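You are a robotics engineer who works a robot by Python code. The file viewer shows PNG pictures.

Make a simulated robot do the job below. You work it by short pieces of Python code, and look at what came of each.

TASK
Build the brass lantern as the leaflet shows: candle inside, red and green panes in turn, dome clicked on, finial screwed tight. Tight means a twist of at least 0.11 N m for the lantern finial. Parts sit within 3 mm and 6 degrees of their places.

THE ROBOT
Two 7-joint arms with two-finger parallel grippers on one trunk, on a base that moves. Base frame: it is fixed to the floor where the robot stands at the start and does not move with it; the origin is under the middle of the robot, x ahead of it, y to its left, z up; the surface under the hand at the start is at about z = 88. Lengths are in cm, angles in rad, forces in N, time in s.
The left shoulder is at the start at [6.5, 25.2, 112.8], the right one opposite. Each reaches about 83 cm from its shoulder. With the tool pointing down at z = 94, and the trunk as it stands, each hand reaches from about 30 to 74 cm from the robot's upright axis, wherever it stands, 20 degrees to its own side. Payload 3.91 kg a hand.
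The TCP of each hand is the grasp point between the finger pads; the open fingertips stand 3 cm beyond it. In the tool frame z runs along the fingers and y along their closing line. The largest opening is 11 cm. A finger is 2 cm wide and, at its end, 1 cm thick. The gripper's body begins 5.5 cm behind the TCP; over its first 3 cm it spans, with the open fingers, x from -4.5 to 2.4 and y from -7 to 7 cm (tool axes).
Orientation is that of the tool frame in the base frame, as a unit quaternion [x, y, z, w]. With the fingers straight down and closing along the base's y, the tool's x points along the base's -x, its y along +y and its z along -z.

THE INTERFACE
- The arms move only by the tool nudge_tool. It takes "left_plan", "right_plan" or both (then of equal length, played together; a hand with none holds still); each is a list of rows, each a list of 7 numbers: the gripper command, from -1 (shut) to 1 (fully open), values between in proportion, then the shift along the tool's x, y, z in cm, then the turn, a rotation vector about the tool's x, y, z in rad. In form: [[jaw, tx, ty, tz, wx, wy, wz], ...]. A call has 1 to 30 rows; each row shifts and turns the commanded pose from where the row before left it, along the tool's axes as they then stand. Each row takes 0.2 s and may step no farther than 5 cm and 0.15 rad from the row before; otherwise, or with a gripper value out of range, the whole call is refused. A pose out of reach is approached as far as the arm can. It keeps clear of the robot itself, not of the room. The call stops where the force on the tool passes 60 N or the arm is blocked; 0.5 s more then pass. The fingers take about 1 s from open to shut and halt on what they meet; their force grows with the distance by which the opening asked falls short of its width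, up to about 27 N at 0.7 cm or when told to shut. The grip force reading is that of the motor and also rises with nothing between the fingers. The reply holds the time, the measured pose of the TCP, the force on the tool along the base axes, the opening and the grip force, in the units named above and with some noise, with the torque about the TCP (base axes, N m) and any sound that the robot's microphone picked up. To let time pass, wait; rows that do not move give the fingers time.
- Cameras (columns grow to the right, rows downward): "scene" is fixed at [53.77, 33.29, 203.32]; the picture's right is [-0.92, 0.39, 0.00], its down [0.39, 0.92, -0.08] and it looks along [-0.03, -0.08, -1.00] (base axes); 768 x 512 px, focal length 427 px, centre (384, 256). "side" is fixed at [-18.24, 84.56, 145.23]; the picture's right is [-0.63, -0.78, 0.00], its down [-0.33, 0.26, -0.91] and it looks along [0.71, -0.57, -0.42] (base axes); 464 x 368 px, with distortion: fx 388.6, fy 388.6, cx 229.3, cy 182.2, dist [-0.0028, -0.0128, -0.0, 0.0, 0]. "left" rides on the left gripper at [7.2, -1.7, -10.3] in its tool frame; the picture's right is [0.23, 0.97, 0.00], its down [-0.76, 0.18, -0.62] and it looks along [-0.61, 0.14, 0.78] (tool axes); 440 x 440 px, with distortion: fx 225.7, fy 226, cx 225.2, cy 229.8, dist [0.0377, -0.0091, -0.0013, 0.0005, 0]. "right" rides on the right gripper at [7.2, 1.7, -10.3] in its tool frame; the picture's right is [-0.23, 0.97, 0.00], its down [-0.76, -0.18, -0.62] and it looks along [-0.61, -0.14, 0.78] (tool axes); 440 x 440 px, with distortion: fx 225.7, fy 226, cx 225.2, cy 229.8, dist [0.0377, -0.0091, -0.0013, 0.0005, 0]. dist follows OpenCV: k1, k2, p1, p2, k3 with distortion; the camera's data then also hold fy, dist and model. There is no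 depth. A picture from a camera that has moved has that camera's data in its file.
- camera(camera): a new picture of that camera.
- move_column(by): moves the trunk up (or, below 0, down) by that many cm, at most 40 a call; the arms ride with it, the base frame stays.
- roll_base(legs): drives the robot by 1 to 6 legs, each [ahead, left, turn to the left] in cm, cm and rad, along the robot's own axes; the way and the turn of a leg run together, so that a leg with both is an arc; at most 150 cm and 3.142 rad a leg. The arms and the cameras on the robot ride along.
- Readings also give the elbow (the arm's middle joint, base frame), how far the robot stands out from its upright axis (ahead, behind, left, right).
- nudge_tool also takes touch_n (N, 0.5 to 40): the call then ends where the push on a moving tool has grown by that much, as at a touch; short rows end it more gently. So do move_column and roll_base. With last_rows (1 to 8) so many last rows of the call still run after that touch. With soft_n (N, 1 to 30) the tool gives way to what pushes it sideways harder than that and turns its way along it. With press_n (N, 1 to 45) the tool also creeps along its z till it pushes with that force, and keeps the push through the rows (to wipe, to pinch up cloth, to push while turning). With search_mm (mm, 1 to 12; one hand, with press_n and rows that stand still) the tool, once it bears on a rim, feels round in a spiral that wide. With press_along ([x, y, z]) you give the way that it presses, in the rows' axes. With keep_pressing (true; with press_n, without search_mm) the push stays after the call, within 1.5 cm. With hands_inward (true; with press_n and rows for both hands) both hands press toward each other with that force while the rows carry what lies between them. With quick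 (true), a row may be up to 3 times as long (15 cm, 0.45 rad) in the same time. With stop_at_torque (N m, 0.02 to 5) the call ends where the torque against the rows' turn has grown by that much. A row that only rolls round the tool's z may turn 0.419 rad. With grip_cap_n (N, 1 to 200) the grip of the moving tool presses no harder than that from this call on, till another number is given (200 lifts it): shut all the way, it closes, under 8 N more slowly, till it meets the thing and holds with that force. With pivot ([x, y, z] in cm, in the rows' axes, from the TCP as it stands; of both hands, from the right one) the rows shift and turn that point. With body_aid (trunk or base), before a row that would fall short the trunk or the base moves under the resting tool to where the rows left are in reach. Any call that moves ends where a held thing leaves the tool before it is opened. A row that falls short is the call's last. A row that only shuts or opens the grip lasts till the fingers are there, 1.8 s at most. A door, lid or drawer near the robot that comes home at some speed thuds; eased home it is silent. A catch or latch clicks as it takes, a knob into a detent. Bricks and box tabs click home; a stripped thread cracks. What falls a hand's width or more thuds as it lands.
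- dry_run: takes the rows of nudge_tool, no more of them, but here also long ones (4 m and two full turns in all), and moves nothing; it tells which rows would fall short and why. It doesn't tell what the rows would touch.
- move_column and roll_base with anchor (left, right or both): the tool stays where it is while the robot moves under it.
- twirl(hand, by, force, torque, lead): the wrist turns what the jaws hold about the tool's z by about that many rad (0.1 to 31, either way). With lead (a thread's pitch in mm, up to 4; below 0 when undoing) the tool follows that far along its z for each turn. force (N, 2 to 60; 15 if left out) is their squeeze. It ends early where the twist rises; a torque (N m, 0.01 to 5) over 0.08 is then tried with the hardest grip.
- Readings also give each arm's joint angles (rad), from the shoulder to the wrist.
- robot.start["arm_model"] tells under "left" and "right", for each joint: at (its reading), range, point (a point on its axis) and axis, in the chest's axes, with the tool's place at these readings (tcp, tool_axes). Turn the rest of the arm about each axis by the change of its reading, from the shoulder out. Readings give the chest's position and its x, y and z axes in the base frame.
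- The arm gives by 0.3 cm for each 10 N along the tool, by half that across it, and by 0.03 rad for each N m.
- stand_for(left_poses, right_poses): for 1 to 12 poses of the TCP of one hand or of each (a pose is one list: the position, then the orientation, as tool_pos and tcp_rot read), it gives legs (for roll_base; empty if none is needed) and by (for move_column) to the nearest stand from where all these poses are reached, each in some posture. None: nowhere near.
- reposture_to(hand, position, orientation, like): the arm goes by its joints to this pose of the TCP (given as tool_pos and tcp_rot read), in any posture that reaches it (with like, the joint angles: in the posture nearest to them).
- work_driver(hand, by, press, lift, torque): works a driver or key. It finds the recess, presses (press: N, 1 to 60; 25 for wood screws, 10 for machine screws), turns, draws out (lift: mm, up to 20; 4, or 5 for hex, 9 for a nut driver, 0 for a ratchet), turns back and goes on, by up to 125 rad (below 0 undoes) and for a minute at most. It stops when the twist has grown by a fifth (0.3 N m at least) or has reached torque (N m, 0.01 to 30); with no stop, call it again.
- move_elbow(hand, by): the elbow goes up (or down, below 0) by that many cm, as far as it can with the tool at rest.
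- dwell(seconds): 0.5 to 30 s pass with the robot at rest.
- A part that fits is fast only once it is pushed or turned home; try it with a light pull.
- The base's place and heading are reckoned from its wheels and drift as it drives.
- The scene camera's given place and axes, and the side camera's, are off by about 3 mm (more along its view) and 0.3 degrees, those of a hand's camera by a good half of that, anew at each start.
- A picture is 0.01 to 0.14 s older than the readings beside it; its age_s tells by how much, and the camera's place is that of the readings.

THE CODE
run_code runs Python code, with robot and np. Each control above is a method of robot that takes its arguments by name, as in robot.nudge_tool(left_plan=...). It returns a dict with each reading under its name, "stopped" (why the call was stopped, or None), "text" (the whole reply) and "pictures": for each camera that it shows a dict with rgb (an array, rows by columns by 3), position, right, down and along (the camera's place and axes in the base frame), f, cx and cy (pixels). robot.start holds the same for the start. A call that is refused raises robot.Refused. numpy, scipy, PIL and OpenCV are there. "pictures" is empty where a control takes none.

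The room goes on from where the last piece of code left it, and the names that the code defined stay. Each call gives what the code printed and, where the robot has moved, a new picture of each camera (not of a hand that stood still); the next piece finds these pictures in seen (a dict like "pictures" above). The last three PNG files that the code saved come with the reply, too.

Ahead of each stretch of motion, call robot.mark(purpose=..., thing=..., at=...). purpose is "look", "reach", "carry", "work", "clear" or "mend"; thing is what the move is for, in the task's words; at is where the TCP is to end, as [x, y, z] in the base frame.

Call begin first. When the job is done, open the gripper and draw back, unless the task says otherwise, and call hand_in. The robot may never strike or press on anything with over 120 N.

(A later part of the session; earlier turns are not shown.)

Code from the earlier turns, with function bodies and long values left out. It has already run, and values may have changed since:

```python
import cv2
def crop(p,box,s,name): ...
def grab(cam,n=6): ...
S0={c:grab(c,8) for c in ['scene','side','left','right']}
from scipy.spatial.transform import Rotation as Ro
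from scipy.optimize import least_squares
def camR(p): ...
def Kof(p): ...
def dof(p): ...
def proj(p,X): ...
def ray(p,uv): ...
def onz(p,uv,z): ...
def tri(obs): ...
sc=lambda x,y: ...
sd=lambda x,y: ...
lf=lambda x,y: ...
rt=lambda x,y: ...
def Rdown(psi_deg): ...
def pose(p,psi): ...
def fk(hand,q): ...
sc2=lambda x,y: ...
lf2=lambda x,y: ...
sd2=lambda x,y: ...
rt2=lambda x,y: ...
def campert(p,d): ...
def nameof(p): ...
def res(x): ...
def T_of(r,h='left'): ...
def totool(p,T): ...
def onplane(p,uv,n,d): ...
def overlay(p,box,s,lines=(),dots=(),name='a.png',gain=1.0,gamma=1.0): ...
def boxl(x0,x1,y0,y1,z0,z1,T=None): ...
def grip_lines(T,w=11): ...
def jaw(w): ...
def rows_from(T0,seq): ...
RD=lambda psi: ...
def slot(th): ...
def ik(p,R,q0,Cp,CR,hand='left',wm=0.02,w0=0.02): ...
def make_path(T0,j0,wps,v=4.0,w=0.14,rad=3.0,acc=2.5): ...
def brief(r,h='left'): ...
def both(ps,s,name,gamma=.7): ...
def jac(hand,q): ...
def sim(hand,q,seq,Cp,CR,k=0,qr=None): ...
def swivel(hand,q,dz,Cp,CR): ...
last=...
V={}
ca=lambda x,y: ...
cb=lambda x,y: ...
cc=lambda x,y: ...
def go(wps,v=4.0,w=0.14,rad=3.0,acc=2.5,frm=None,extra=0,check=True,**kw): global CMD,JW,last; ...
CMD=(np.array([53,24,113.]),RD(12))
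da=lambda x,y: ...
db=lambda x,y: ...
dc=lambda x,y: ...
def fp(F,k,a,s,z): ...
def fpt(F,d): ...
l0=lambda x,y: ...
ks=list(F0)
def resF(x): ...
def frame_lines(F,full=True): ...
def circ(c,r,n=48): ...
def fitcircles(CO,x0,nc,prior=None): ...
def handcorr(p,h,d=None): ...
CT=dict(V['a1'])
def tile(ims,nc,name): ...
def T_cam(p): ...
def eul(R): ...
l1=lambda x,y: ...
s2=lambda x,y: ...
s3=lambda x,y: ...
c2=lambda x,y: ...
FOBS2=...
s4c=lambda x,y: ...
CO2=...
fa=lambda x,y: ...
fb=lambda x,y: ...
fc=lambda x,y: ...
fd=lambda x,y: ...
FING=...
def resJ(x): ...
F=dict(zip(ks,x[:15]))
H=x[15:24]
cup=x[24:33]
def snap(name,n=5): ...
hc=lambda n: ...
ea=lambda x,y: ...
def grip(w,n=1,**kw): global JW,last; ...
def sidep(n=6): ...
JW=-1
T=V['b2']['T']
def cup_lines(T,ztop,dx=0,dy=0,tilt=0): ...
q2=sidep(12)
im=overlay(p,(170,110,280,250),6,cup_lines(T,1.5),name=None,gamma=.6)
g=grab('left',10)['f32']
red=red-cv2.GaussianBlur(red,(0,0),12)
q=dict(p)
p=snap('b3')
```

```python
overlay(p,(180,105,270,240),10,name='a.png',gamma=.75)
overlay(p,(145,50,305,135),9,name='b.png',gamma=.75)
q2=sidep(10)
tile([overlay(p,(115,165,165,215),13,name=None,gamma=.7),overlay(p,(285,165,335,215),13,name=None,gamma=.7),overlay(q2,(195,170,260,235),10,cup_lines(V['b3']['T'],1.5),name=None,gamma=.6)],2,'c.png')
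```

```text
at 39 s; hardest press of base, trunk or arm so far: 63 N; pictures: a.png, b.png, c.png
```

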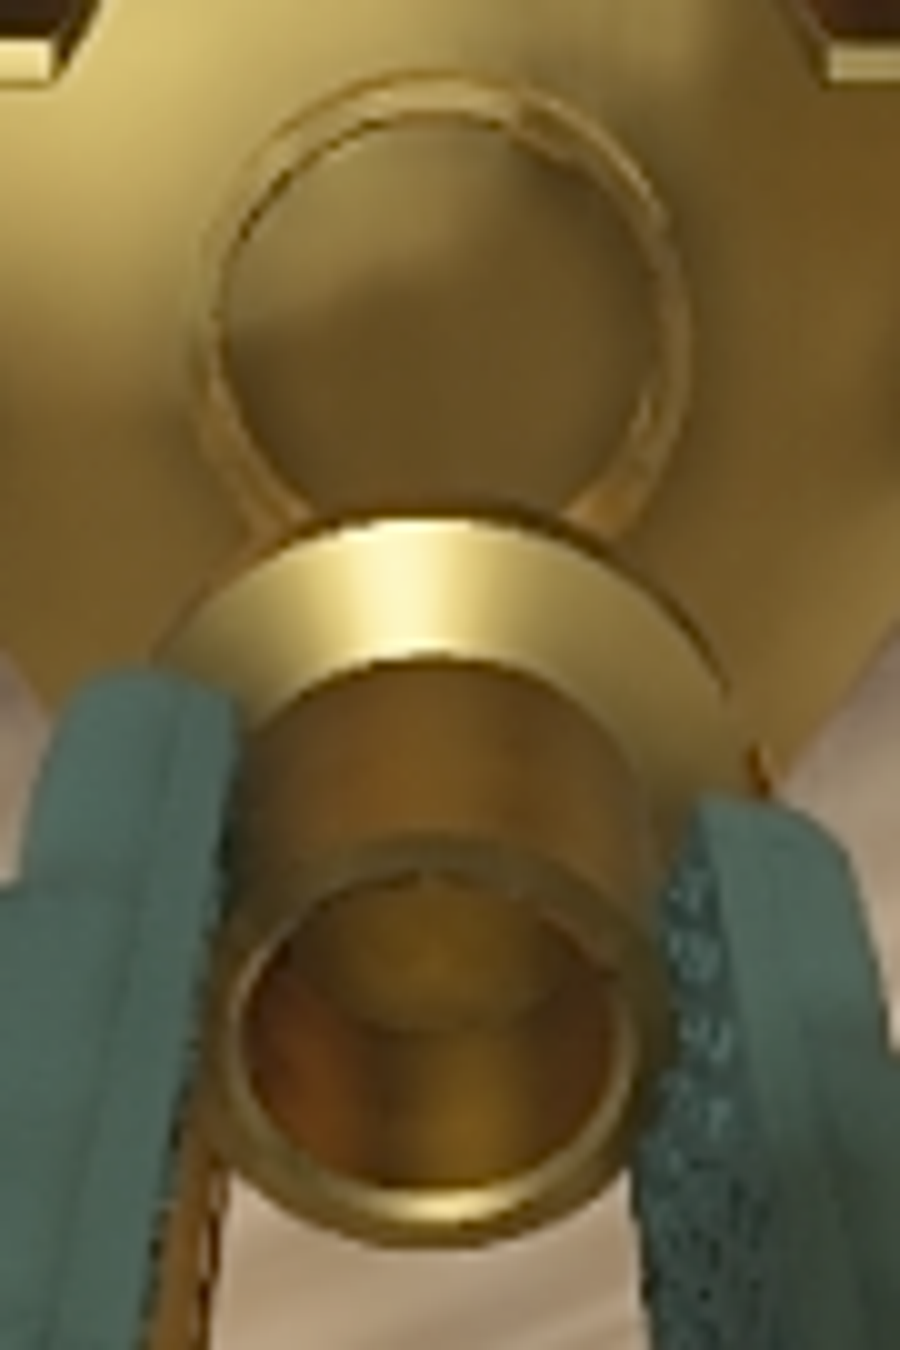

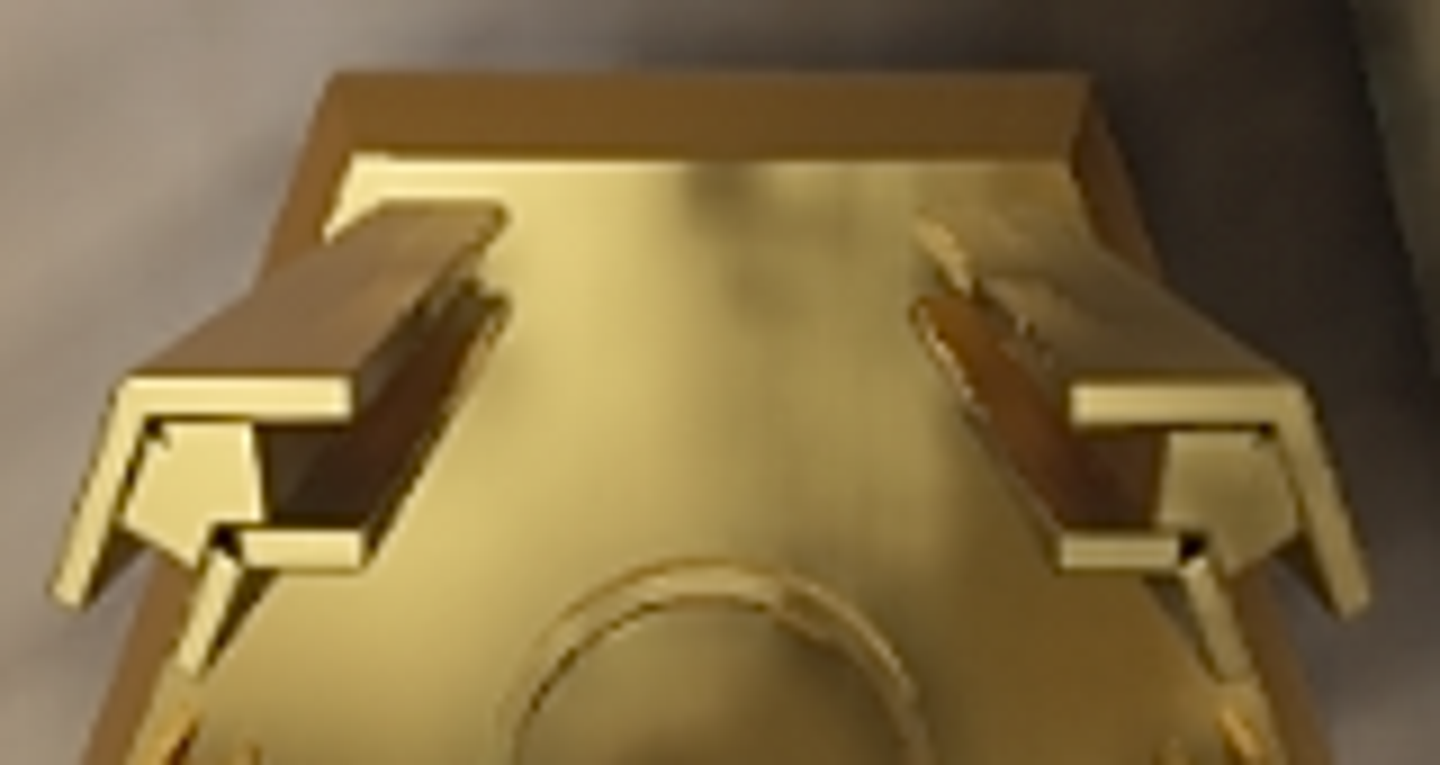

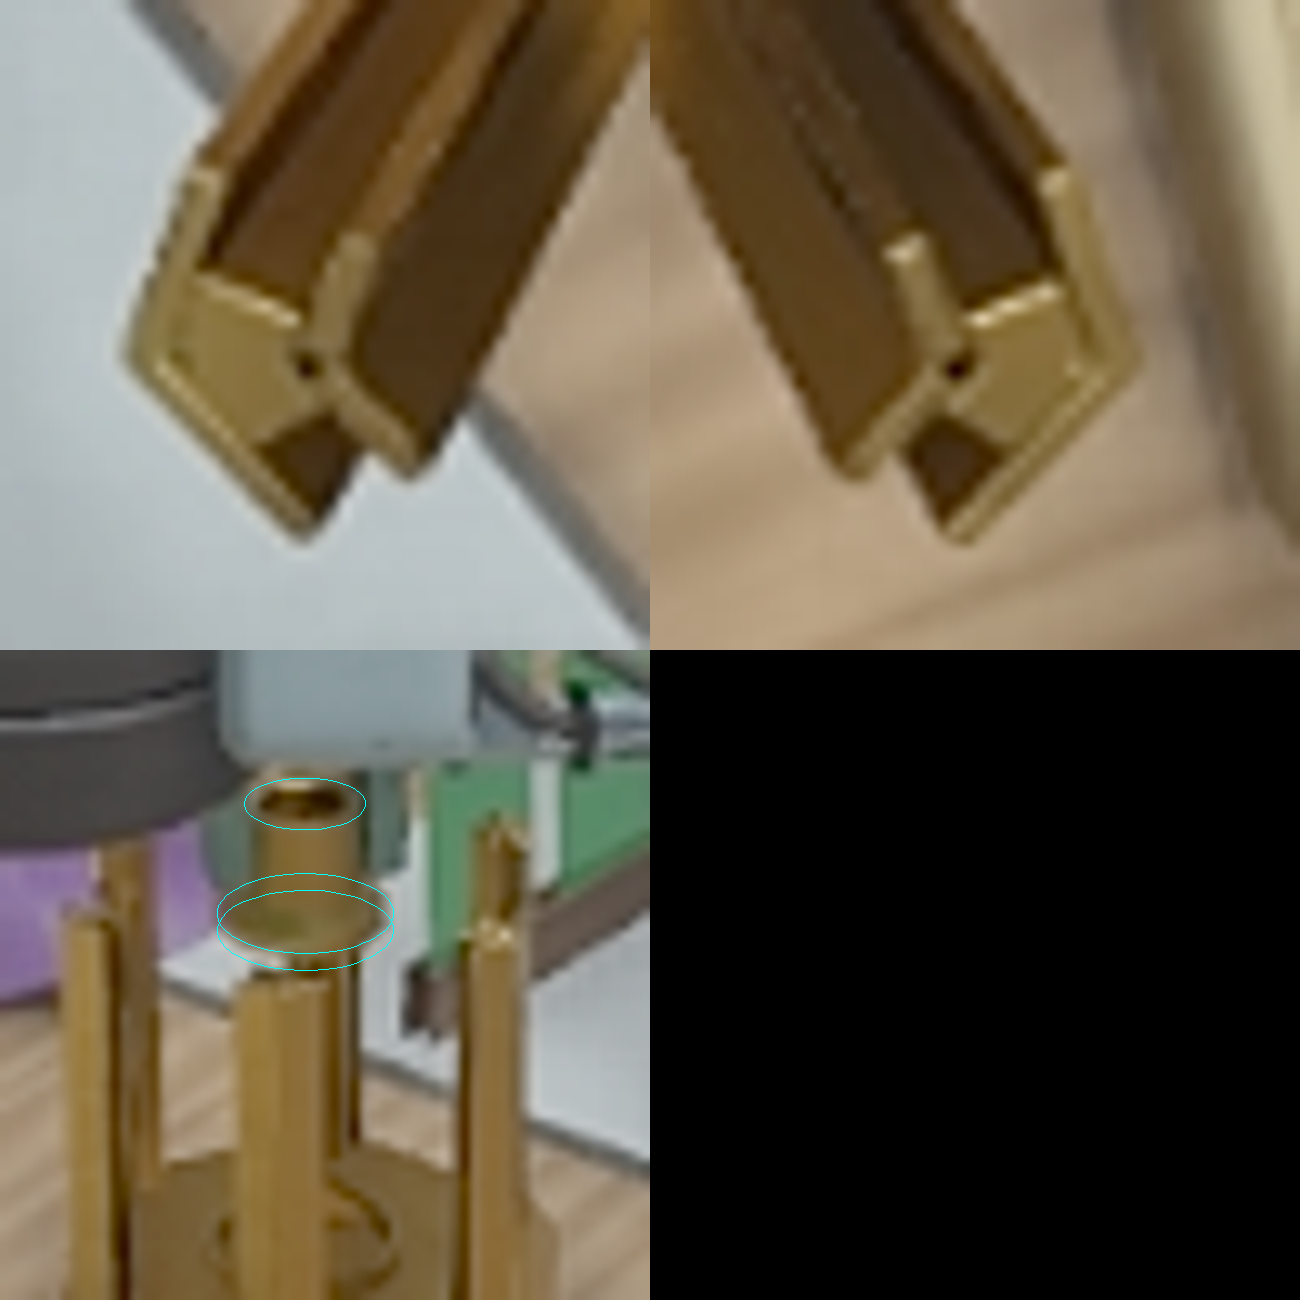

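```python
ga=lambda x,y:np.array([180+x/10,105+y/10]); gb=lambda x,y:np.array([145+x/9,50+y/9]); g1=lambda x,y:np.array([115+x/13,165+y/13]); g2=lambda x,y:np.array([285+(x-650)/13,165+y/13])
# face 2 lies between post 2 (picture right, s<0) and post 3 (picture left, s>0)
FOBS3=FOBS2+[('b3',d,u) for d,u in [
(('c',3,'ao2','zt'),gb(121,374)),(('f',2,'ao2',1,'g','zt'),gb(352,376)),(('f',2,'ao1',1,'g','zt'),gb(355,418)),(('f',2,'ai2',1,'g','zt'),gb(363,530)),(('f',2,'ai1',1,'g','zt'),gb(366,569)),(('f',2,'mid',1,'wb','zt'),gb(259,474)),(('f',3,'ao2',-1,'g','zt'),gb(48,595)),(('f',3,'ao1',-1,'g','zt'),gb(80,612)),(('f',3,'ai1',-1,'g','zt'),gb(200,682)),
(('c',2,'ao2','zt'),gb(1303,381)),(('f',2,'ao2',-1,'g','zt'),gb(1072,380)),(('f',2,'ao1',-1,'g','zt'),gb(1069,423)),(('f',2,'ai2',-1,'g','zt'),gb(1059,533)),(('f',2,'ai1',-1,'g','zt'),gb(1056,571)),(('f',2,'mid',-1,'wb','zt'),gb(1163,478)),(('f',1,'ao2',1,'g','zt'),gb(1372,603)),(('f',1,'ao1',1,'g','zt'),gb(1341,620)),(('f',1,'ai1',1,'g','zt'),gb(1221,685)),
(('c',3,'ab','zf'),gb(352,155)),(('c',2,'ab','zf'),gb(1068,161)),(('c',3,'ao2','zf'),gb(378,202)),(('f',2,'ao2',1,'g','zf'),gb(505,203)),(('c',3,'am','zm'),gb(332,72)),(('c',2,'am','zm'),gb(1093,75)),
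(('c',4,'ao2','zt'),g1(120,355)),(('f',4,'ao2',-1,'g','zt'),g1(300,550)),(('f',4,'ai2',-1,'g','zt'),g1(408,485)),(('f',3,'ao2',1,'g','zt'),g1(188,163)),(('c',1,'ao2','zt'),g2(1146,358)),(('f',0,'ao2',1,'g','zt'),g2(962,551)),(('f',0,'ai2',1,'g','zt'),g2(856,486)),(('f',1,'ao2',-1,'g','zt'),g2(1072,163))]]
RING=[('b3',0,ga(*u)) for u in[(440,122),(218,335),(283,180),(660,335),(600,180)]]+[('b3',1,ga(*u)) for u in[(310,512),(562,512),(250,445),(622,447)]]+[('a1',1,cb(*u)) for u in[(500,441),(580,418),(430,420),(660,335)]]+[('a1',0,cb(*u)) for u in[(530,123),(440,165),(375,275),(620,140)]]
HC=[(0,ga(*u)) for u in[(438,1251),(230,1165),(320,1230),(560,1226),(630,1165),(438,832),(560,858),(310,862),(672,1030),(200,1040)]]+[(1,ga(*u)) for u in[(430,517),(310,540),(560,540),(660,602),(725,695),(175,650),(230,590)]]+[(4,ga(*u)) for u in[(430,655),(330,675),(255,730),(540,678),(620,740)]]+[(2,ga(*u)) for u in[(435,1035),(350,1012),(525,1010)]]+[(5,ga(*u)) for u in[(435,1192),(243,1040),(620,1040),(310,1152),(560,1152)]]
sideb3=q2
hv=['a1','a2','s0','s1','b3']
def circres(cam,uv,c,r,Rm=np.eye(3)):
    n=Rm[:,2]; X=onplane(cam,uv,n,n@c); d=X-c; L=np.linalg.norm(d)
    return np.linalg.norm(proj(cam,c+d/L*r)[0]-uv)*np.sign(L-r)
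def resJ(x):
    F=dict(zip(ks,x[:15])); h=x[15:24]; c=x[24:33]; od=x[33:35]; ds=x[35:47].reshape(2,6); fz,fy=x[47:49]; rg=x[49:51]; ch=x[51:56]; dv=x[56:].reshape(-1,6)
    cams={n:handcorr(V[n],h,dv[i]+(np.r_[od,0,0,0,0] if n[0]=='s' else 0)) for i,n in enumerate(hv)}
    cams['side']=campert(S0['side'],ds[0]); cams['scene']=campert(S0['scene'],ds[1])
    r=list((h-[0,0,0,0,0,0,0,.25,.25])/[.12,.12,.17,.003,.003,.003,.002,.3,.3])+list((dv/[.03,.03,.03,.001,.001,.001]).ravel())+list(od/.2)+list((ds/[.3,.3,.3,.005,.005,.005]).ravel())+[(fz-3)/.05,fy/.2]
    for n,d,uv in FOBS3: r+=list((proj(cams[n],fpt(F,d))[0]-uv)/(.2 if n=='b3' else .35))
    zr=[(c[2],c[3]),(c[4],c[5]),(c[6],c[7]),None,(c[8],c[3]),(c[2]-.12,c[7])]
    for n,i,uv in CO2:
        if i!=3: r.append(circres(cams[n],uv,np.r_[c[:2],zr[i][0]],zr[i][1])/.35)
    for n,i,uv in RING: r.append(circres(cams[n],uv,np.array([F['cx'],F['cy'],F['zf']+(rg[1] if i==0 else 0)]),rg[0])/.35)
    ct=handcorr(CT,h); Rm=Ro.from_rotvec([ch[4],ch[3],0]).as_matrix()
    for i,uv in HC: r.append(circres(ct,uv,ch[:3]+Rm@[0,0,c[2]-zr[i][0]],zr[i][1],Rm)/.25)
    t,R=V['b3']['T']; r+=list((proj(cams['side'],t+R@ch[:3])[0]-[195+30.3,170+15.2])/.4)
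    r+=[ch[1]/.03,ch[4]/.01]
    for sx,sy,w,uv in FING: r+=list((proj(ct,[sx,sy*(w/2+fy),fz])[0]-uv)/.4)
    return np.array(r)
x0=np.r_[[F[k] for k in ks],H,cup[:8],89.7,np.zeros(14),3,.1,2.35,.4,-.4,0,1.5,0,0,np.zeros(6*len(hv))]
s=least_squares(resJ,x0,loss='soft_l1',f_scale=1.5,x_scale='jac'); x=s.x; sd_=np.sqrt(np.diag(np.linalg.inv(s.jac.T@s.jac)))
print({k:round(float(v),3) for k,v in zip(ks,x)}); print(sd_[:15]); print('h',x[15:24].round(4).tolist()); print('cup',x[24:33],sd_[24:33]); print('od',x[33:35],'fing',x[47:49],'ring',x[49:51],'in hand',x[51:56],sd_[51:56]); print(x[56:].reshape(-1,6)); print(np.sqrt(np.mean(s.fun**2)),s.fun[-50:])
F=dict(zip(ks,x[:15])); H=x[15:24]; cup=x[24:33]; ch=x[51:56]; XJ=x.copy()
SIDE=campert(S0['side'],x[35:41]); SCENE=campert(S0['scene'],x[41:47])
```

```text
{'cx': 50.9, 'cy': 30.215, 'a0': 0.28, 'zt': 101.991, 'zf': 90.583, 'zm': 89.369, 'z0': 88.347, 'ao2': 5.685, 'ao1': 5.493, 'ai2': 4.938, 'ai1': 4.746, 'g': 2.015, 'wb': 2.588, 'ab': 6.04, 'am': 6.632}
[0.041 0.029 0.002 0.087 0.106 0.112 0.12  0.014 0.014 0.014 0.013 0.006 0.009 0.017 0.019]
h [-0.0342, -0.004, 0.0581, -0.0001, -0.0041, 0.001, -0.0026, 0.2668, 0.0916]
cup [53.903 13.963 92.27   1.52  89.239  2.23  90.221  1.153 89.75 ] [0.048 0.042 0.124 0.011 0.14  0.014 0.131 0.012 0.138]
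od [ 0.018 -0.071] fing [2.996 0.116] ring [2.274 0.447] in hand [-0.286  0.025  1.369 -0.007 -0.009] [0.054 0.017 0.099 0.01  0.006]
[[-0.012 -0.046 -0.004  0.    -0.    -0.001]
 [-0.001  0.044  0.056  0.001  0.001 -0.   ]
 [-0.004 -0.008  0.01  -0.001  0.     0.   ]
 [ 0.004  0.006  0.002  0.     0.     0.   ]
 [ 0.02   0.004 -0.1   -0.    -0.     0.001]]
0.9857870695338887 [-0.269  1.13   0.287  1.259  1.204  1.751 -0.925  0.136  1.786 -1.161 -2.971 -6.049 -0.135  0.206  0.208  0.623  0.147 -0.96  -0.848 -1.244  0.438  2.128
 -0.601  1.11   0.34  -0.306 -0.593 -1.019  1.379  0.454 -0.895 -0.227 -0.789 -0.329  0.847 -0.87   0.152  0.006  0.421  1.617  0.578 -0.44  -1.111 -0.103
 -0.464 -0.608  0.713  0.133 -0.121 -0.066]
at 39 s; hardest press of base, trunk or arm so far: 63 N; pictures: none, as the robot has not moved
```

```python
FC=np.array([F['cx'],F['cy']]); Rg=RD(-27); off=Rg@np.array([-.31,.05,0])
tgt=np.r_[FC-off[:2],96.75]; print(tgt)
go([(np.r_[tgt[:2],102],Rg,-1),(tgt,Rg,-1)],v=1.6,acc=3,extra=1)
p=snap('b4'); T=V['b4']['T']
def cup_lines(T,ch):
    Rm=Ro.from_rotvec([ch[4],ch[3],0]).as_matrix()
    return [(l@Rm.T+ch[:3])@T[1].T+T[0] for l in(circ([0,0,0],1.52),circ([0,0,3.03],2.23))]
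print('flange centre',cup_lines(T,ch)[1][:-1].mean(0),FC)
overlay(p,(165,115,285,240),10,cup_lines(T,ch)+[(circ([*FC,F['zf']+.45],2.274),(255,0,255))],name='a.png',gamma=.7)
overlay(p,(60,60,400,280),4,frame_lines(F),name='b.png',gamma=.7)
```

```text
[50.601 30.312 96.75 ]
9 rows; cmd [50.601 30.312 96.75 ] t 40.6 pos [50.46 30.26 96.65] yaw,tilt [-26.934   0.031   0.361] F [0.3, 0.2, -1.0] M [0.0, 0.05, 0.0] open 2.83 gf 26.7 stopped None
    left_joint angles: [1.733, 1.122, -1.695, 2.044, 1.44, -1.41, 0.463] | left joints allow a turn about the tool's z of: [3.316, -2.443] | hardest press of base, trunk or arm so far: 63 N | stops so far: 2
b4 settled [50.359 30.176 96.622] [-26.971   0.094   0.067] off cmd [-0.242 -0.136 -0.128]
flange centre [50.649 30.088 92.223] [50.9   30.215]
at 41 s; hardest press of base, trunk or arm so far: 63 N; pictures: scene, left, side, a.png, b.png
```

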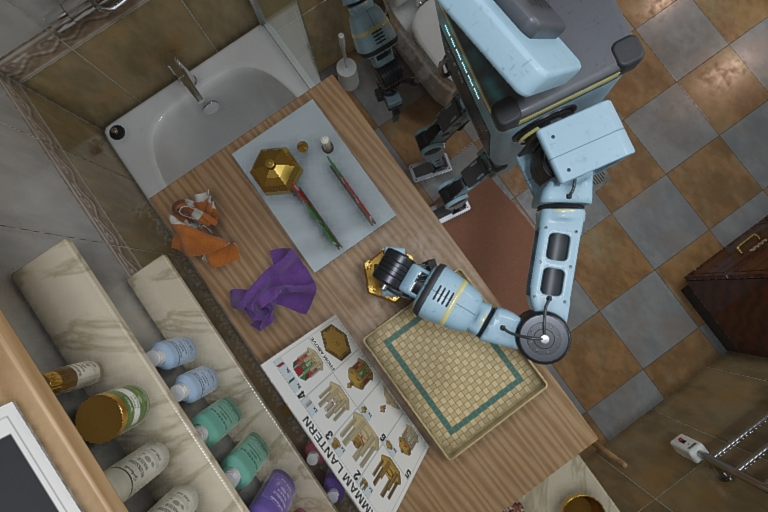

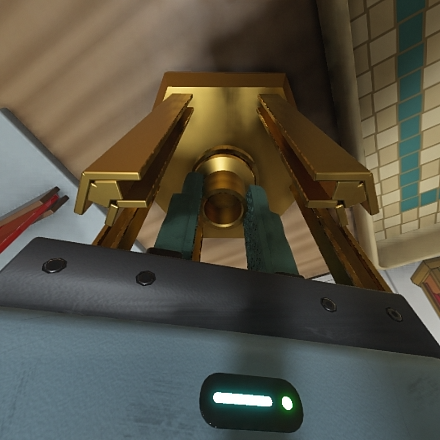

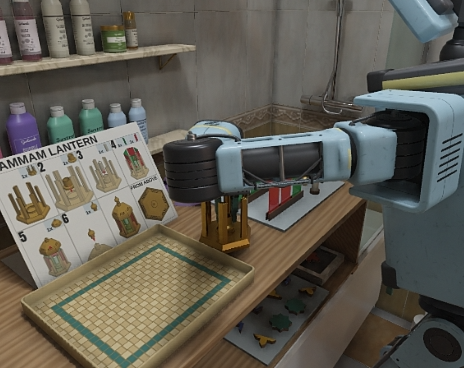

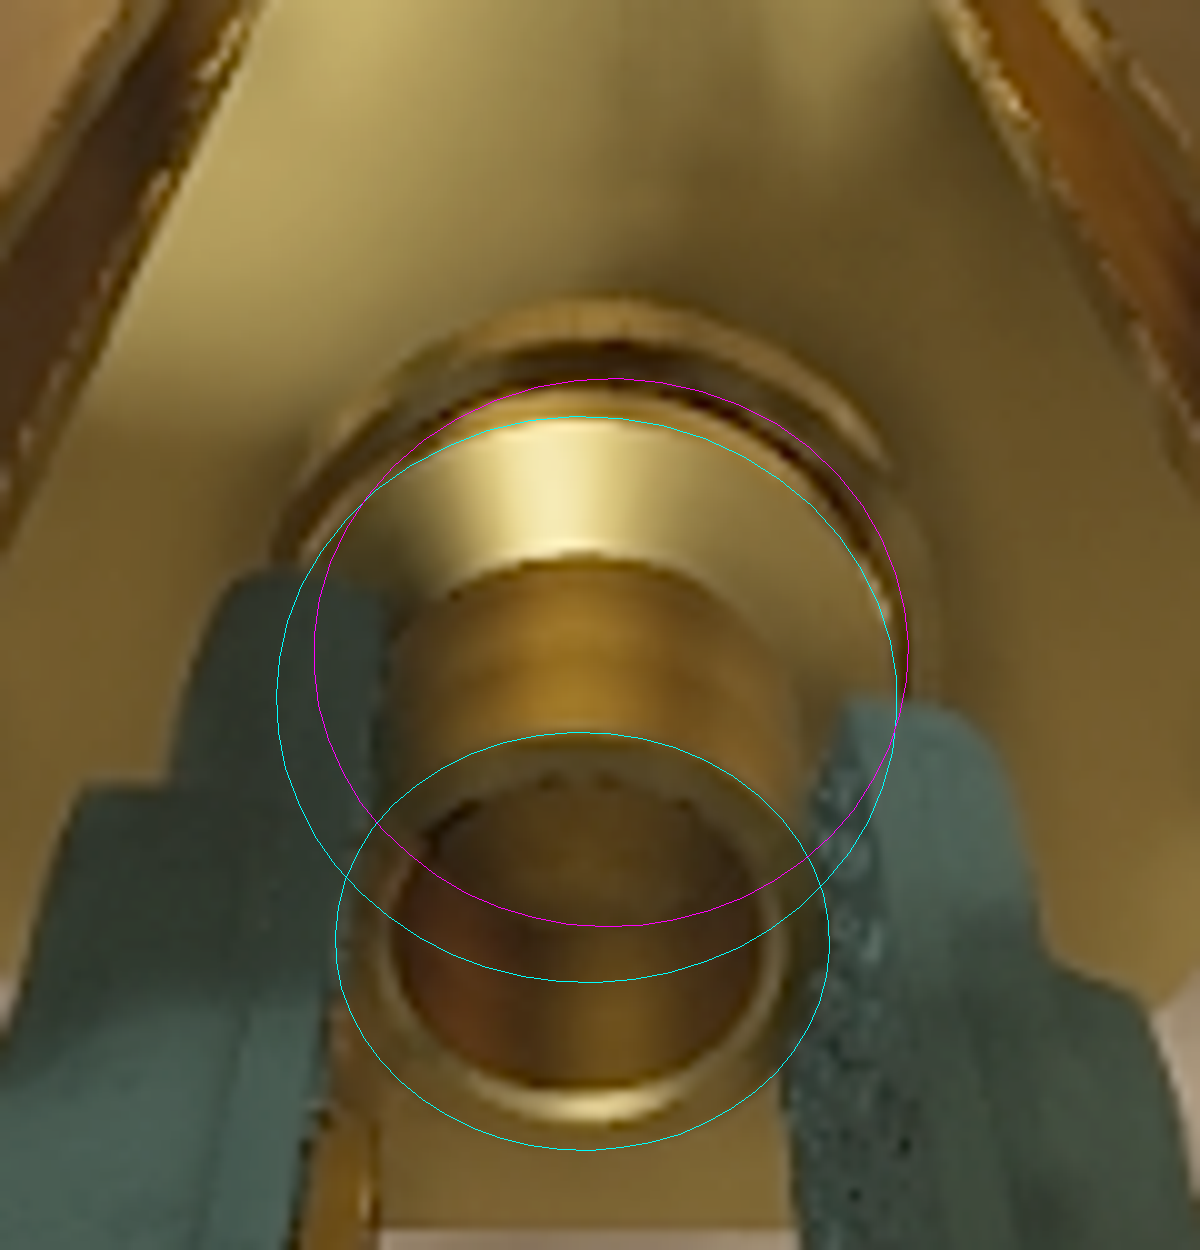

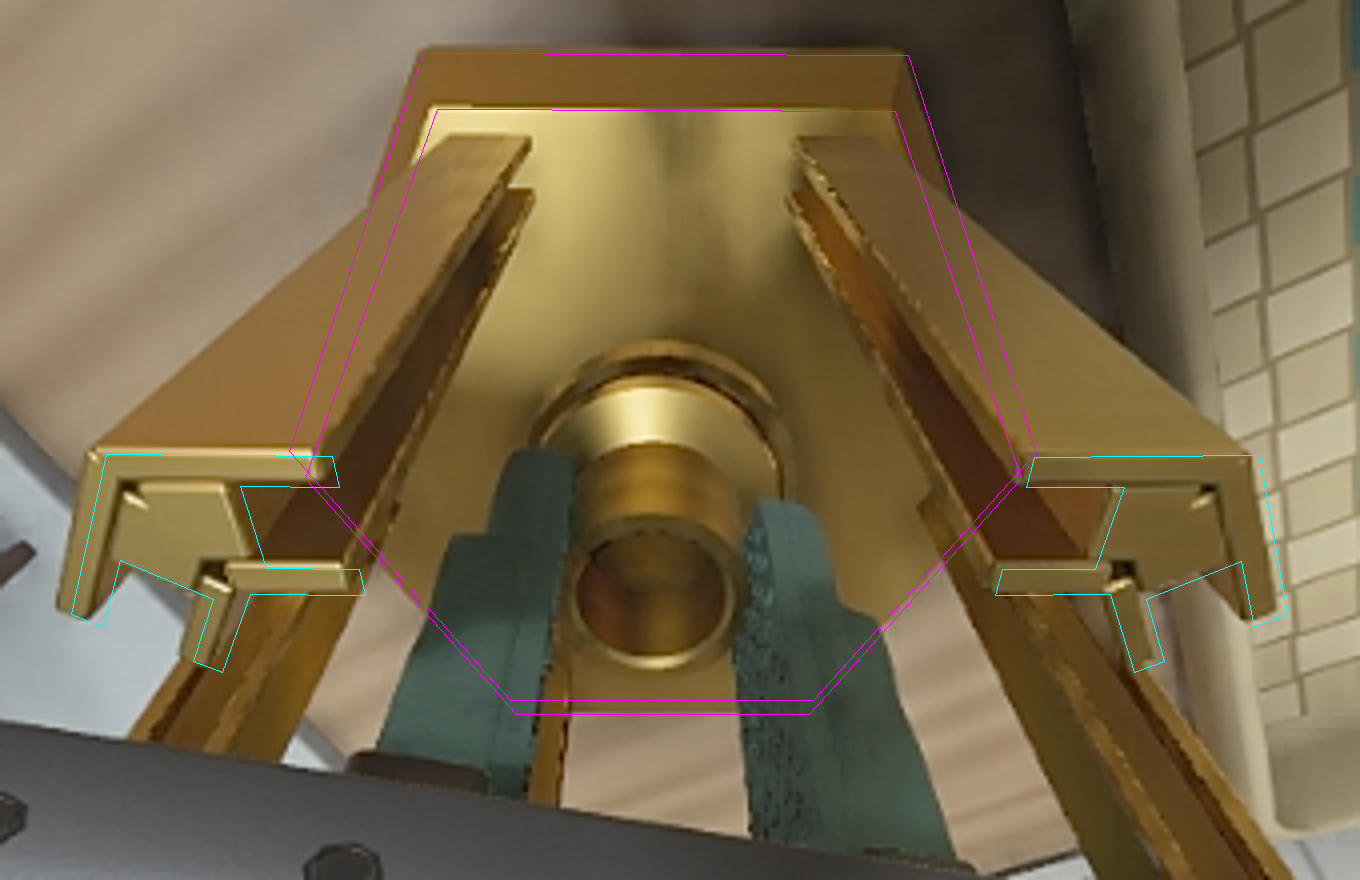

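```python
from scipy.ndimage import gaussian_filter, map_coordinates
from scipy.optimize import minimize
def grads(p,sig=.7):
    a=np.sqrt(np.clip(p['f32'],0,255)/255.)
    a=cv2.resize(a.astype(np.float32),None,fx=3,fy=3,interpolation=cv2.INTER_CUBIC)
    gx=gaussian_filter(a,(sig*3,sig*3,0),order=(0,1,0))*3; gy=gaussian_filter(a,(sig*3,sig*3,0),order=(1,0,0))*3
    return np.concatenate([gx,gy],2)
def samp(G,uv):
    x=np.clip(uv[:,0]*3-.5,0,G.shape[1]-1.001); y=np.clip(uv[:,1]*3-.5,0,G.shape[0]-1.001); i=y.astype(int); j=x.astype(int); a=(y-i)[:,None]; b=(x-j)[:,None]
    return G[i,j]*(1-a)*(1-b)+G[i+1,j]*a*(1-b)+G[i,j+1]*(1-a)*b+G[i+1,j+1]*a*b
def escore(cam,G,P,Tn,s0=.06):
    n=len(P); w=proj(cam,np.r_[P,P+Tn*.01]); uv=w[:n]; t=w[n:]-uv; t/=np.linalg.norm(t,axis=1)[:,None]+1e-12
    g=samp(G,uv); gn=np.linalg.norm(g[:,:3]*-t[:,1:2]+g[:,3:]*t[:,0:1],axis=1); gt=np.linalg.norm(g[:,:3]*t[:,0:1]+g[:,3:]*t[:,1:2],axis=1)
    s=np.maximum(gn-.5*gt,0); return s/(s+s0)
def seg_samples(cam,lines,step=1.0,trim=1.0):
    P=[];Tn=[]
    for L in lines:
        st_=step
        if isinstance(L,tuple): L,st_=L
        L=np.array(L); uv=proj(cam,L)
        for a,b,ua,ub in zip(L[:-1],L[1:],uv[:-1],uv[1:]):
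            l=np.linalg.norm(ub-ua)
            if l<2*trim+.05 or l>2000: continue
            n=max(1,int((l-2*trim)/st_)); f=(trim+(np.arange(n)+.5)/n*(l-2*trim))/l
            P+=list(a+f[:,None]*(b-a)); Tn+=[(b-a)/np.linalg.norm(b-a)]*n
    return np.array(P),np.array(Tn)
def visible(cam,P,boxes):
    o=cam['position']; vis=np.ones(len(P),bool)
    for c,R,h in boxes:
        oo=R.T@(o-c); d=(P-o)@R; h=np.array(h)-.015
        with np.errstate(divide='ignore',invalid='ignore'): t1=(-h-oo)/d; t2=(h-oo)/d
        tn=np.minimum(t1,t2).max(1); tf=np.maximum(t1,t2).min(1); vis&=~((tn<tf)&(tn<.998)&(tf>0))
    uv=proj(cam,P); Hh,W=cam['rgb'].shape[:2]
    return vis&(uv[:,0]>3)&(uv[:,0]<W-3)&(uv[:,1]>3)&(uv[:,1]<Hh-3)&((P-o)@camR(cam)[2]>1)
def fbox(F,k,a0,a1,s0,s1,z0,z1):
    th=F['a0']+np.pi/3*k+np.pi/6
    return fp(F,k,(a0+a1)/2,(s0+s1)/2,(z0+z1)/2),Ro.from_euler('z',th).as_matrix(),np.abs([a1-a0,s1-s0,z1-z0])/2
def frame_boxes(F):
    B=[]
    for k in range(6):
        for sg in(1,-1):
            B+=[fbox(F,k,F['ao1'],F['ao2'],sg*F['g'],sg*F['ao2']/3**.5,F['zf'],F['zt']),fbox(F,k,F['ai1'],F['ai2'],sg*F['g'],sg*F['ai2']/3**.5,F['zf'],F['zt']),fbox(F,k,F['ai2']-.04,F['ao1']+.04,sg*F['wb'],sg*3.05,F['zf'],F['zt'])]
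    return B
def tbox(T,x0,x1,y0,y1,z0,z1): return T[0]+T[1]@np.array([x0+x1,y0+y1,z0+z1])/2,T[1],np.abs([x1-x0,y1-y0,z1-z0])/2
def hand_boxes(T,w):
    return [tbox(T,-4.5,2.3,-8,8,-9,-5.4)]+[tbox(T,-1.15,1.15,s*(w/2-.05),s*(w/2+1.3),-5.5,3.15) for s in(1,-1)]+[tbox(T,-1.2,1.2,s*(w/2),s*(w/2+1.9),-5.5,.9) for s in(1,-1)]
def frame_edges(F):
    L=[(l,1.0) for l in frame_lines(F,False)]
    for k in range(6):
        L.append((np.array([fpt(F,('c',k,'ab','zf')),fpt(F,('c',k+1,'ab','zf'))]),2.))
        L.append((np.array([fpt(F,('c',k,'ao2','zf')),fpt(F,('c',k,'ao2','zt'))]),3.))
        for sg in(1,-1):
            for a in('ao2','ai1'): L.append((np.array([fp(F,k,F[a],sg*F['g'],F[z]) for z in('zf','zt')]),4.))
    return L
def fit_view(name,extra_boxes=(),rng=.3,show=None,box=None,s=5):
    """returns the camera and tool pose as seen against the frame model F"""
    cam=handcorr(V[name],H); T=V[name]['T']; P,Tn=seg_samples(cam,frame_edges(F))
    m=visible(cam,P,frame_boxes(F)+hand_boxes(T,V[name].get('open',11))+list(extra_boxes)); P,Tn=P[m],Tn[m]
    G=grads(cam,.6); c0=np.r_[F['cx'],F['cy'],F['zt']]
    def mv(d): Rr=Ro.from_rotvec(d[3:]/20).as_matrix(); return (P-c0)@Rr.T+c0+d[:3],Tn@Rr.T
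    def cost(d): return -escore(cam,G,*mv(d)).sum()+ .5*((d[3:]/20/[.0025,.0025,.006])**2).sum()+.5*(d[2]/.15)**2
    g=np.arange(-rng,rng+1e-6,.05); best=min(((cost(np.array([a,b,c,0,0,0])),a,b,c) for a in g for b in g for c in(-.12,0,.12)))
    d=np.r_[best[1:],0,0,0]
    for it in range(2): r=minimize(cost,d,method='Nelder-Mead',options=dict(initial_simplex=d+np.r_[np.zeros((1,6)),np.eye(6)*.04],xatol=1e-3,fatol=1e-2)); d=r.x
    Ri=Ro.from_rotvec(-d[3:]/20).as_matrix(); inv=lambda X:Ri@(X-c0-d[:3])+c0
    c2=dict(cam); c2['position']=inv(cam['position'])
    for k in('right','down','along'): c2[k]=Ri@cam[k]
    T2=(inv(T[0]),Ri@T[1]); c2['T']=T2
    print(name,'n',len(P),'score',round(-r.fun/len(P),3),'frame seems off by',d[:3],np.degrees(d[3:]/20),'tool by sight',T2[0],eul(T2[1]))
    if show: overlay(c2,box or (60,40,400,280),s,frame_lines(F),name=show,gamma=.7)
    return c2,T2
import time; t0=time.time()
for n in('a1','a2','b3'): fit_view(n)
c2,T2=fit_view('b4',show='a.png',s=4); print(time.time()-t0)
print('flange centre',cup_lines(T2,ch)[1][:-1].mean(0),FC)
```

```text
a1 n 620 score 0.695 frame seems off by [0.007 0.032 0.032] [ 0.056  0.011 -0.066] tool by sight [ 52.998  24.031 112.984] [12.127  0.091 -0.182]
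a2 n 607 score 0.584 frame seems off by [ 0.003 -0.114 -0.036] [ 0.064 -0.107 -0.125] tool by sight [ 54.053  13.867 107.548] [12.641  0.094 -0.178]
b3 n 731 score 0.695 frame seems off by [-0.024 -0.003  0.093] [ 0.031 -0.002 -0.052] tool by sight [ 50.899  30.206 105.022] [-26.859   0.13    0.134]
b4 n 936 score 0.631 frame seems off by [-0.076 -0.074  0.028] [-0.04  -0.063 -0.067] tool by sight [50.429 30.253 96.595] [-26.904   0.158   0.108]
4.667111873626709
flange centre [50.715 30.168 92.196] [50.9   30.215]
at 41 s; hardest press of base, trunk or arm so far: 63 N; pictures: a.png
```

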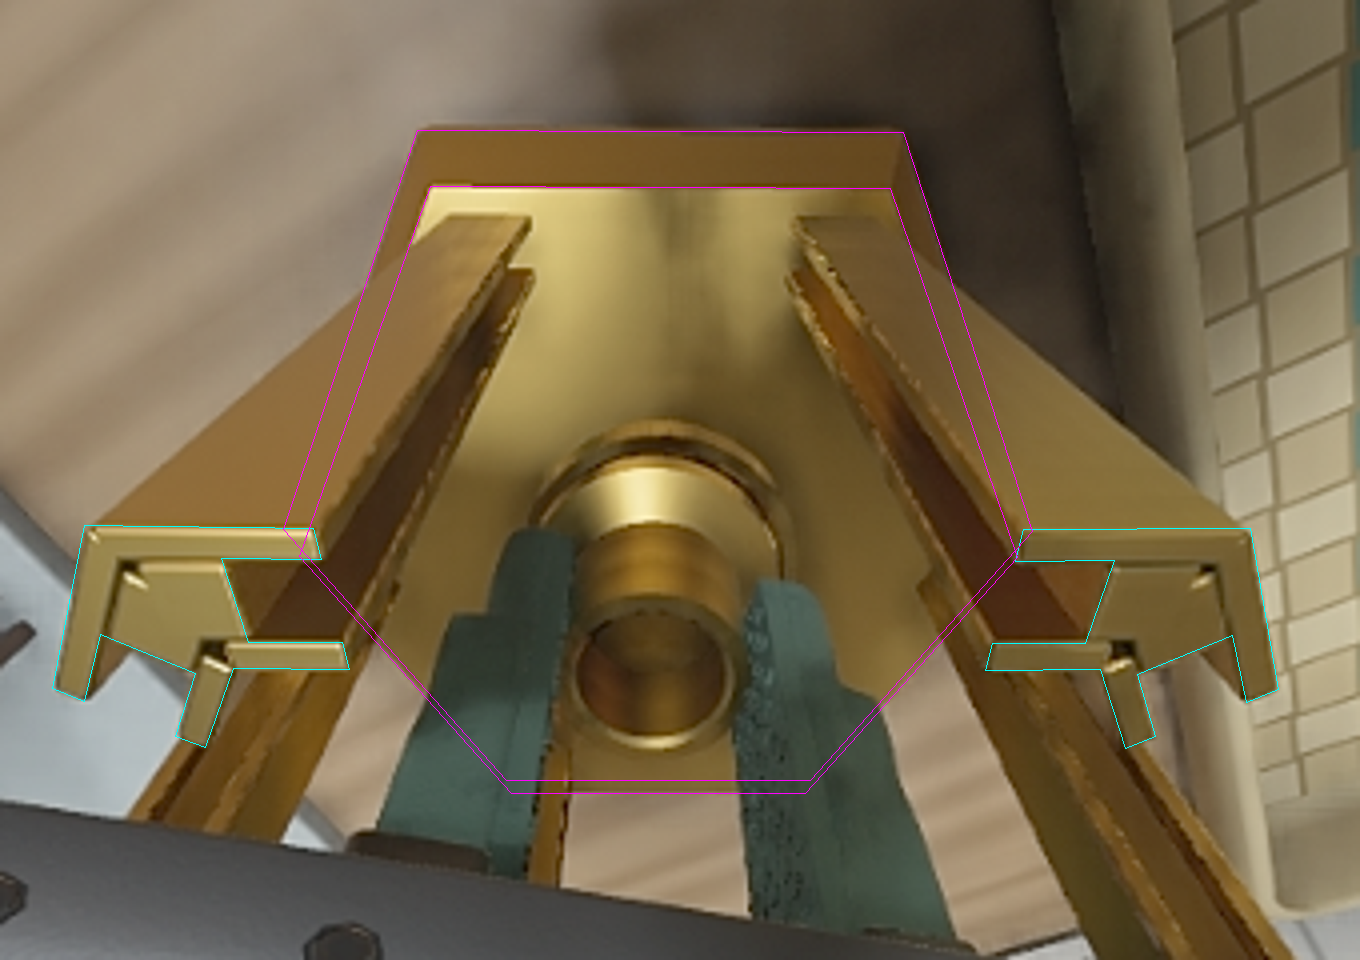

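```python
def shift(d,dR=None,n=2,**kw):
    R=CMD[1] if dR is None else dR@CMD[1]
    return go([(CMD[0]+np.array(d,float),R,JW)],extra=n-1,check=False,**kw)
shift([.14,.035,0])
p=snap('b5'); c2,T2=fit_view('b5'); print('flange centre',cup_lines(T2,ch)[1][:-1].mean(0),FC)
overlay(c2,(165,115,285,240),9,cup_lines(T2,ch)+[(circ([*FC,F['zf']+.45],2.274),(255,0,255))],name='a.png',gamma=.7)
```

```text
2 rows; cmd [50.741 30.347 96.75 ] t 41.1 pos [50.59 30.36 96.58] yaw,tilt [-26.934   0.058   0.249] F [0.3, 0.5, -0.8] M [-0.04, -0.01, 0.0] open 2.83 gf 27.2 stopped None
    left_joint angles: [1.731, 1.121, -1.695, 2.039, 1.44, -1.41, 0.459] | left joints allow a turn about the tool's z of: [3.316, -2.443] | hardest press of base, trunk or arm so far: 63 N | stops so far: 2
b5 settled [50.523 30.303 96.648] [-26.769   0.109   0.13 ] off cmd [-0.219 -0.044 -0.102]
b5 n 953 score 0.665 frame seems off by [-0.051  0.021  0.089] [ 0.001 -0.058  0.121] tool by sight [50.569 30.282 96.559] [-26.891   0.167   0.129]
flange centre [50.854 30.199 92.16 ] [50.9   30.215]
at 41 s; hardest press of base, trunk or arm so far: 63 N; pictures: scene, side, a.png
```

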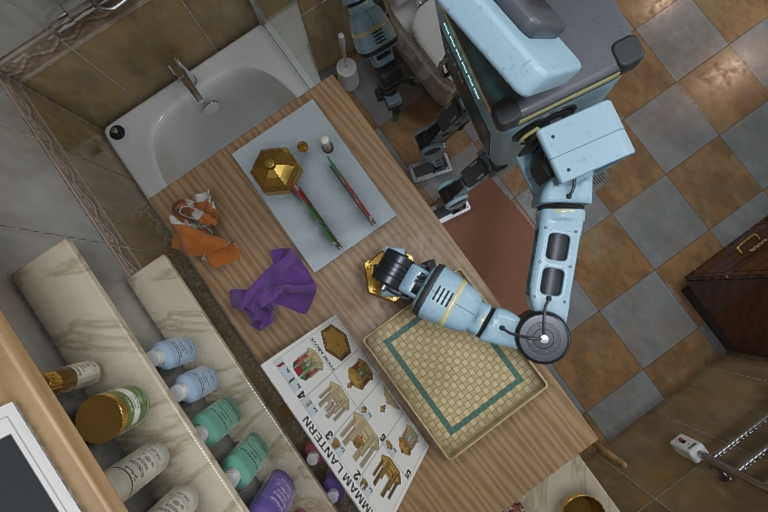

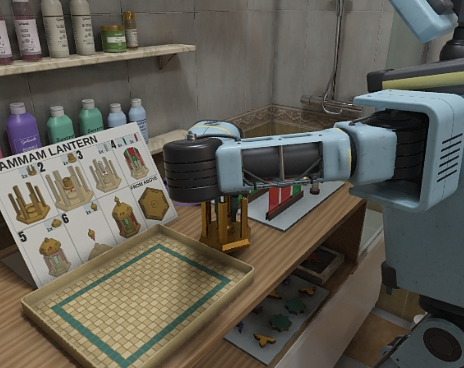

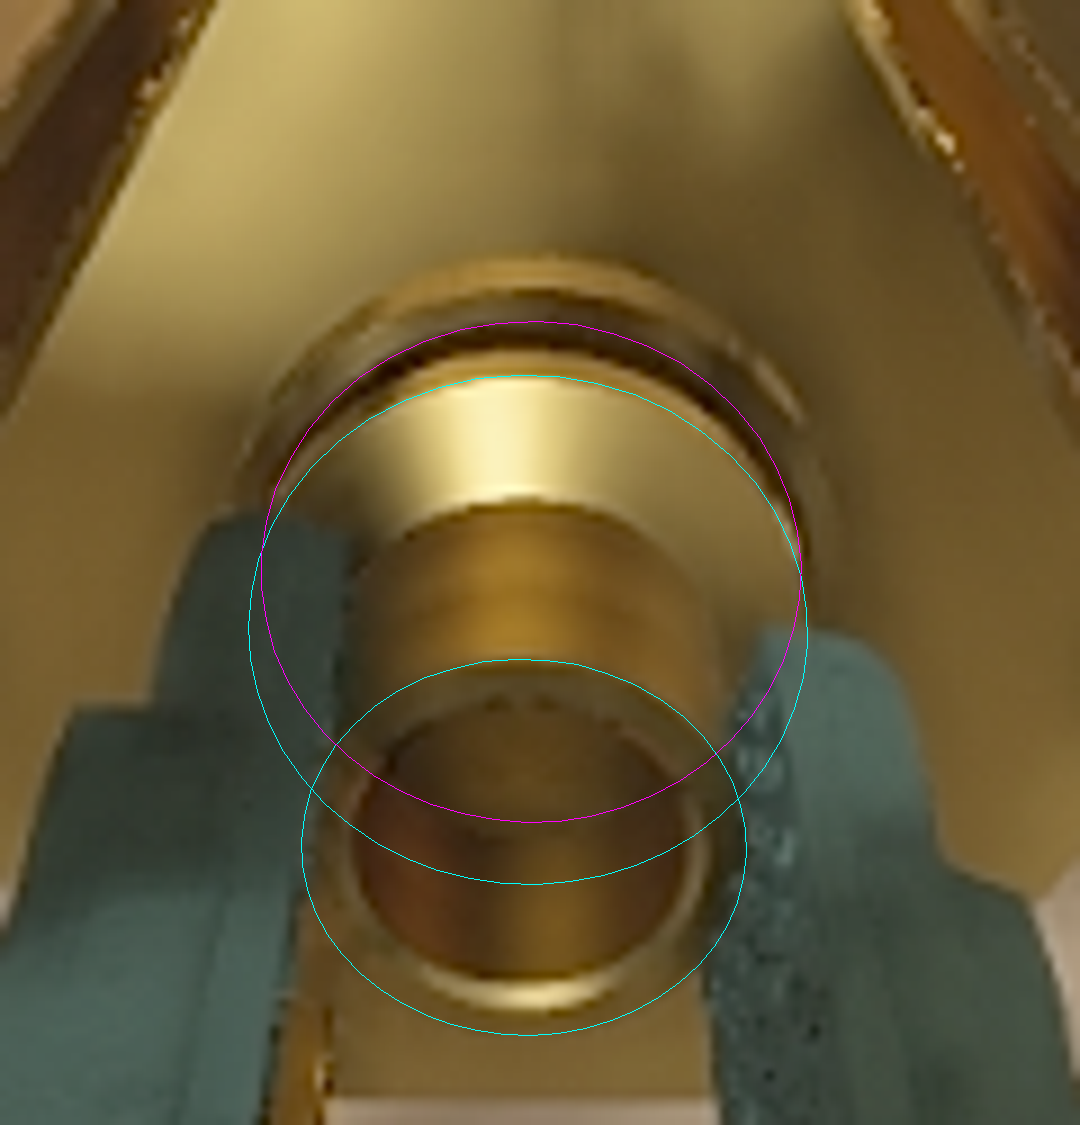

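```python
grip(3.3,n=2)
p=snap('b6'); c2,T2=fit_view('b6')
def seated(dz=0,d=(0,0)): return [circ([*(FC+d),F['zf']+3.48+dz],1.52),circ([*(FC+d),F['zf']+.45+dz],2.23)]
q2=sidep(8)
tile([overlay(c2,(175,125,275,235),7,seated(),name=None,gamma=.7),overlay(c2,(175,125,275,235),7,name=None,gamma=.7),overlay(q2,(200,205,250,255),14,seated(),name=None,gamma=.6),overlay(q2,(200,205,250,255),14,name=None,gamma=.6)],2,'a.png')
```

```text
t 41.9 pos [50.58 30.37 96.58] yaw,tilt [-26.934   0.058   0.249] F [-0.4, 0.2, 0.4] M [0.04, 0.03, 0.02] open 3.3 gf 0.0 stopped None
    left_mean force: [0.23, 0.13, -0.29] | left_joint angles: [1.731, 1.121, -1.695, 2.039, 1.44, -1.408, 0.459] | left joints allow a turn about the tool's z of: [3.316, -2.443] | hardest press of base, trunk or arm so far: 63 N | stops so far: 2
b6 settled [50.515 30.313 96.65 ] [-26.758   0.097   0.122] off cmd [-0.226 -0.034 -0.1  ]
b6 n 960 score 0.659 frame seems off by [-0.051  0.018  0.092] [-0.076 -0.038  0.121] tool by sight [50.563 30.303 96.558] [-26.879   0.135   0.199]
at 42 s; hardest press of base, trunk or arm so far: 63 N; pictures: scene, left, side, a.png
```

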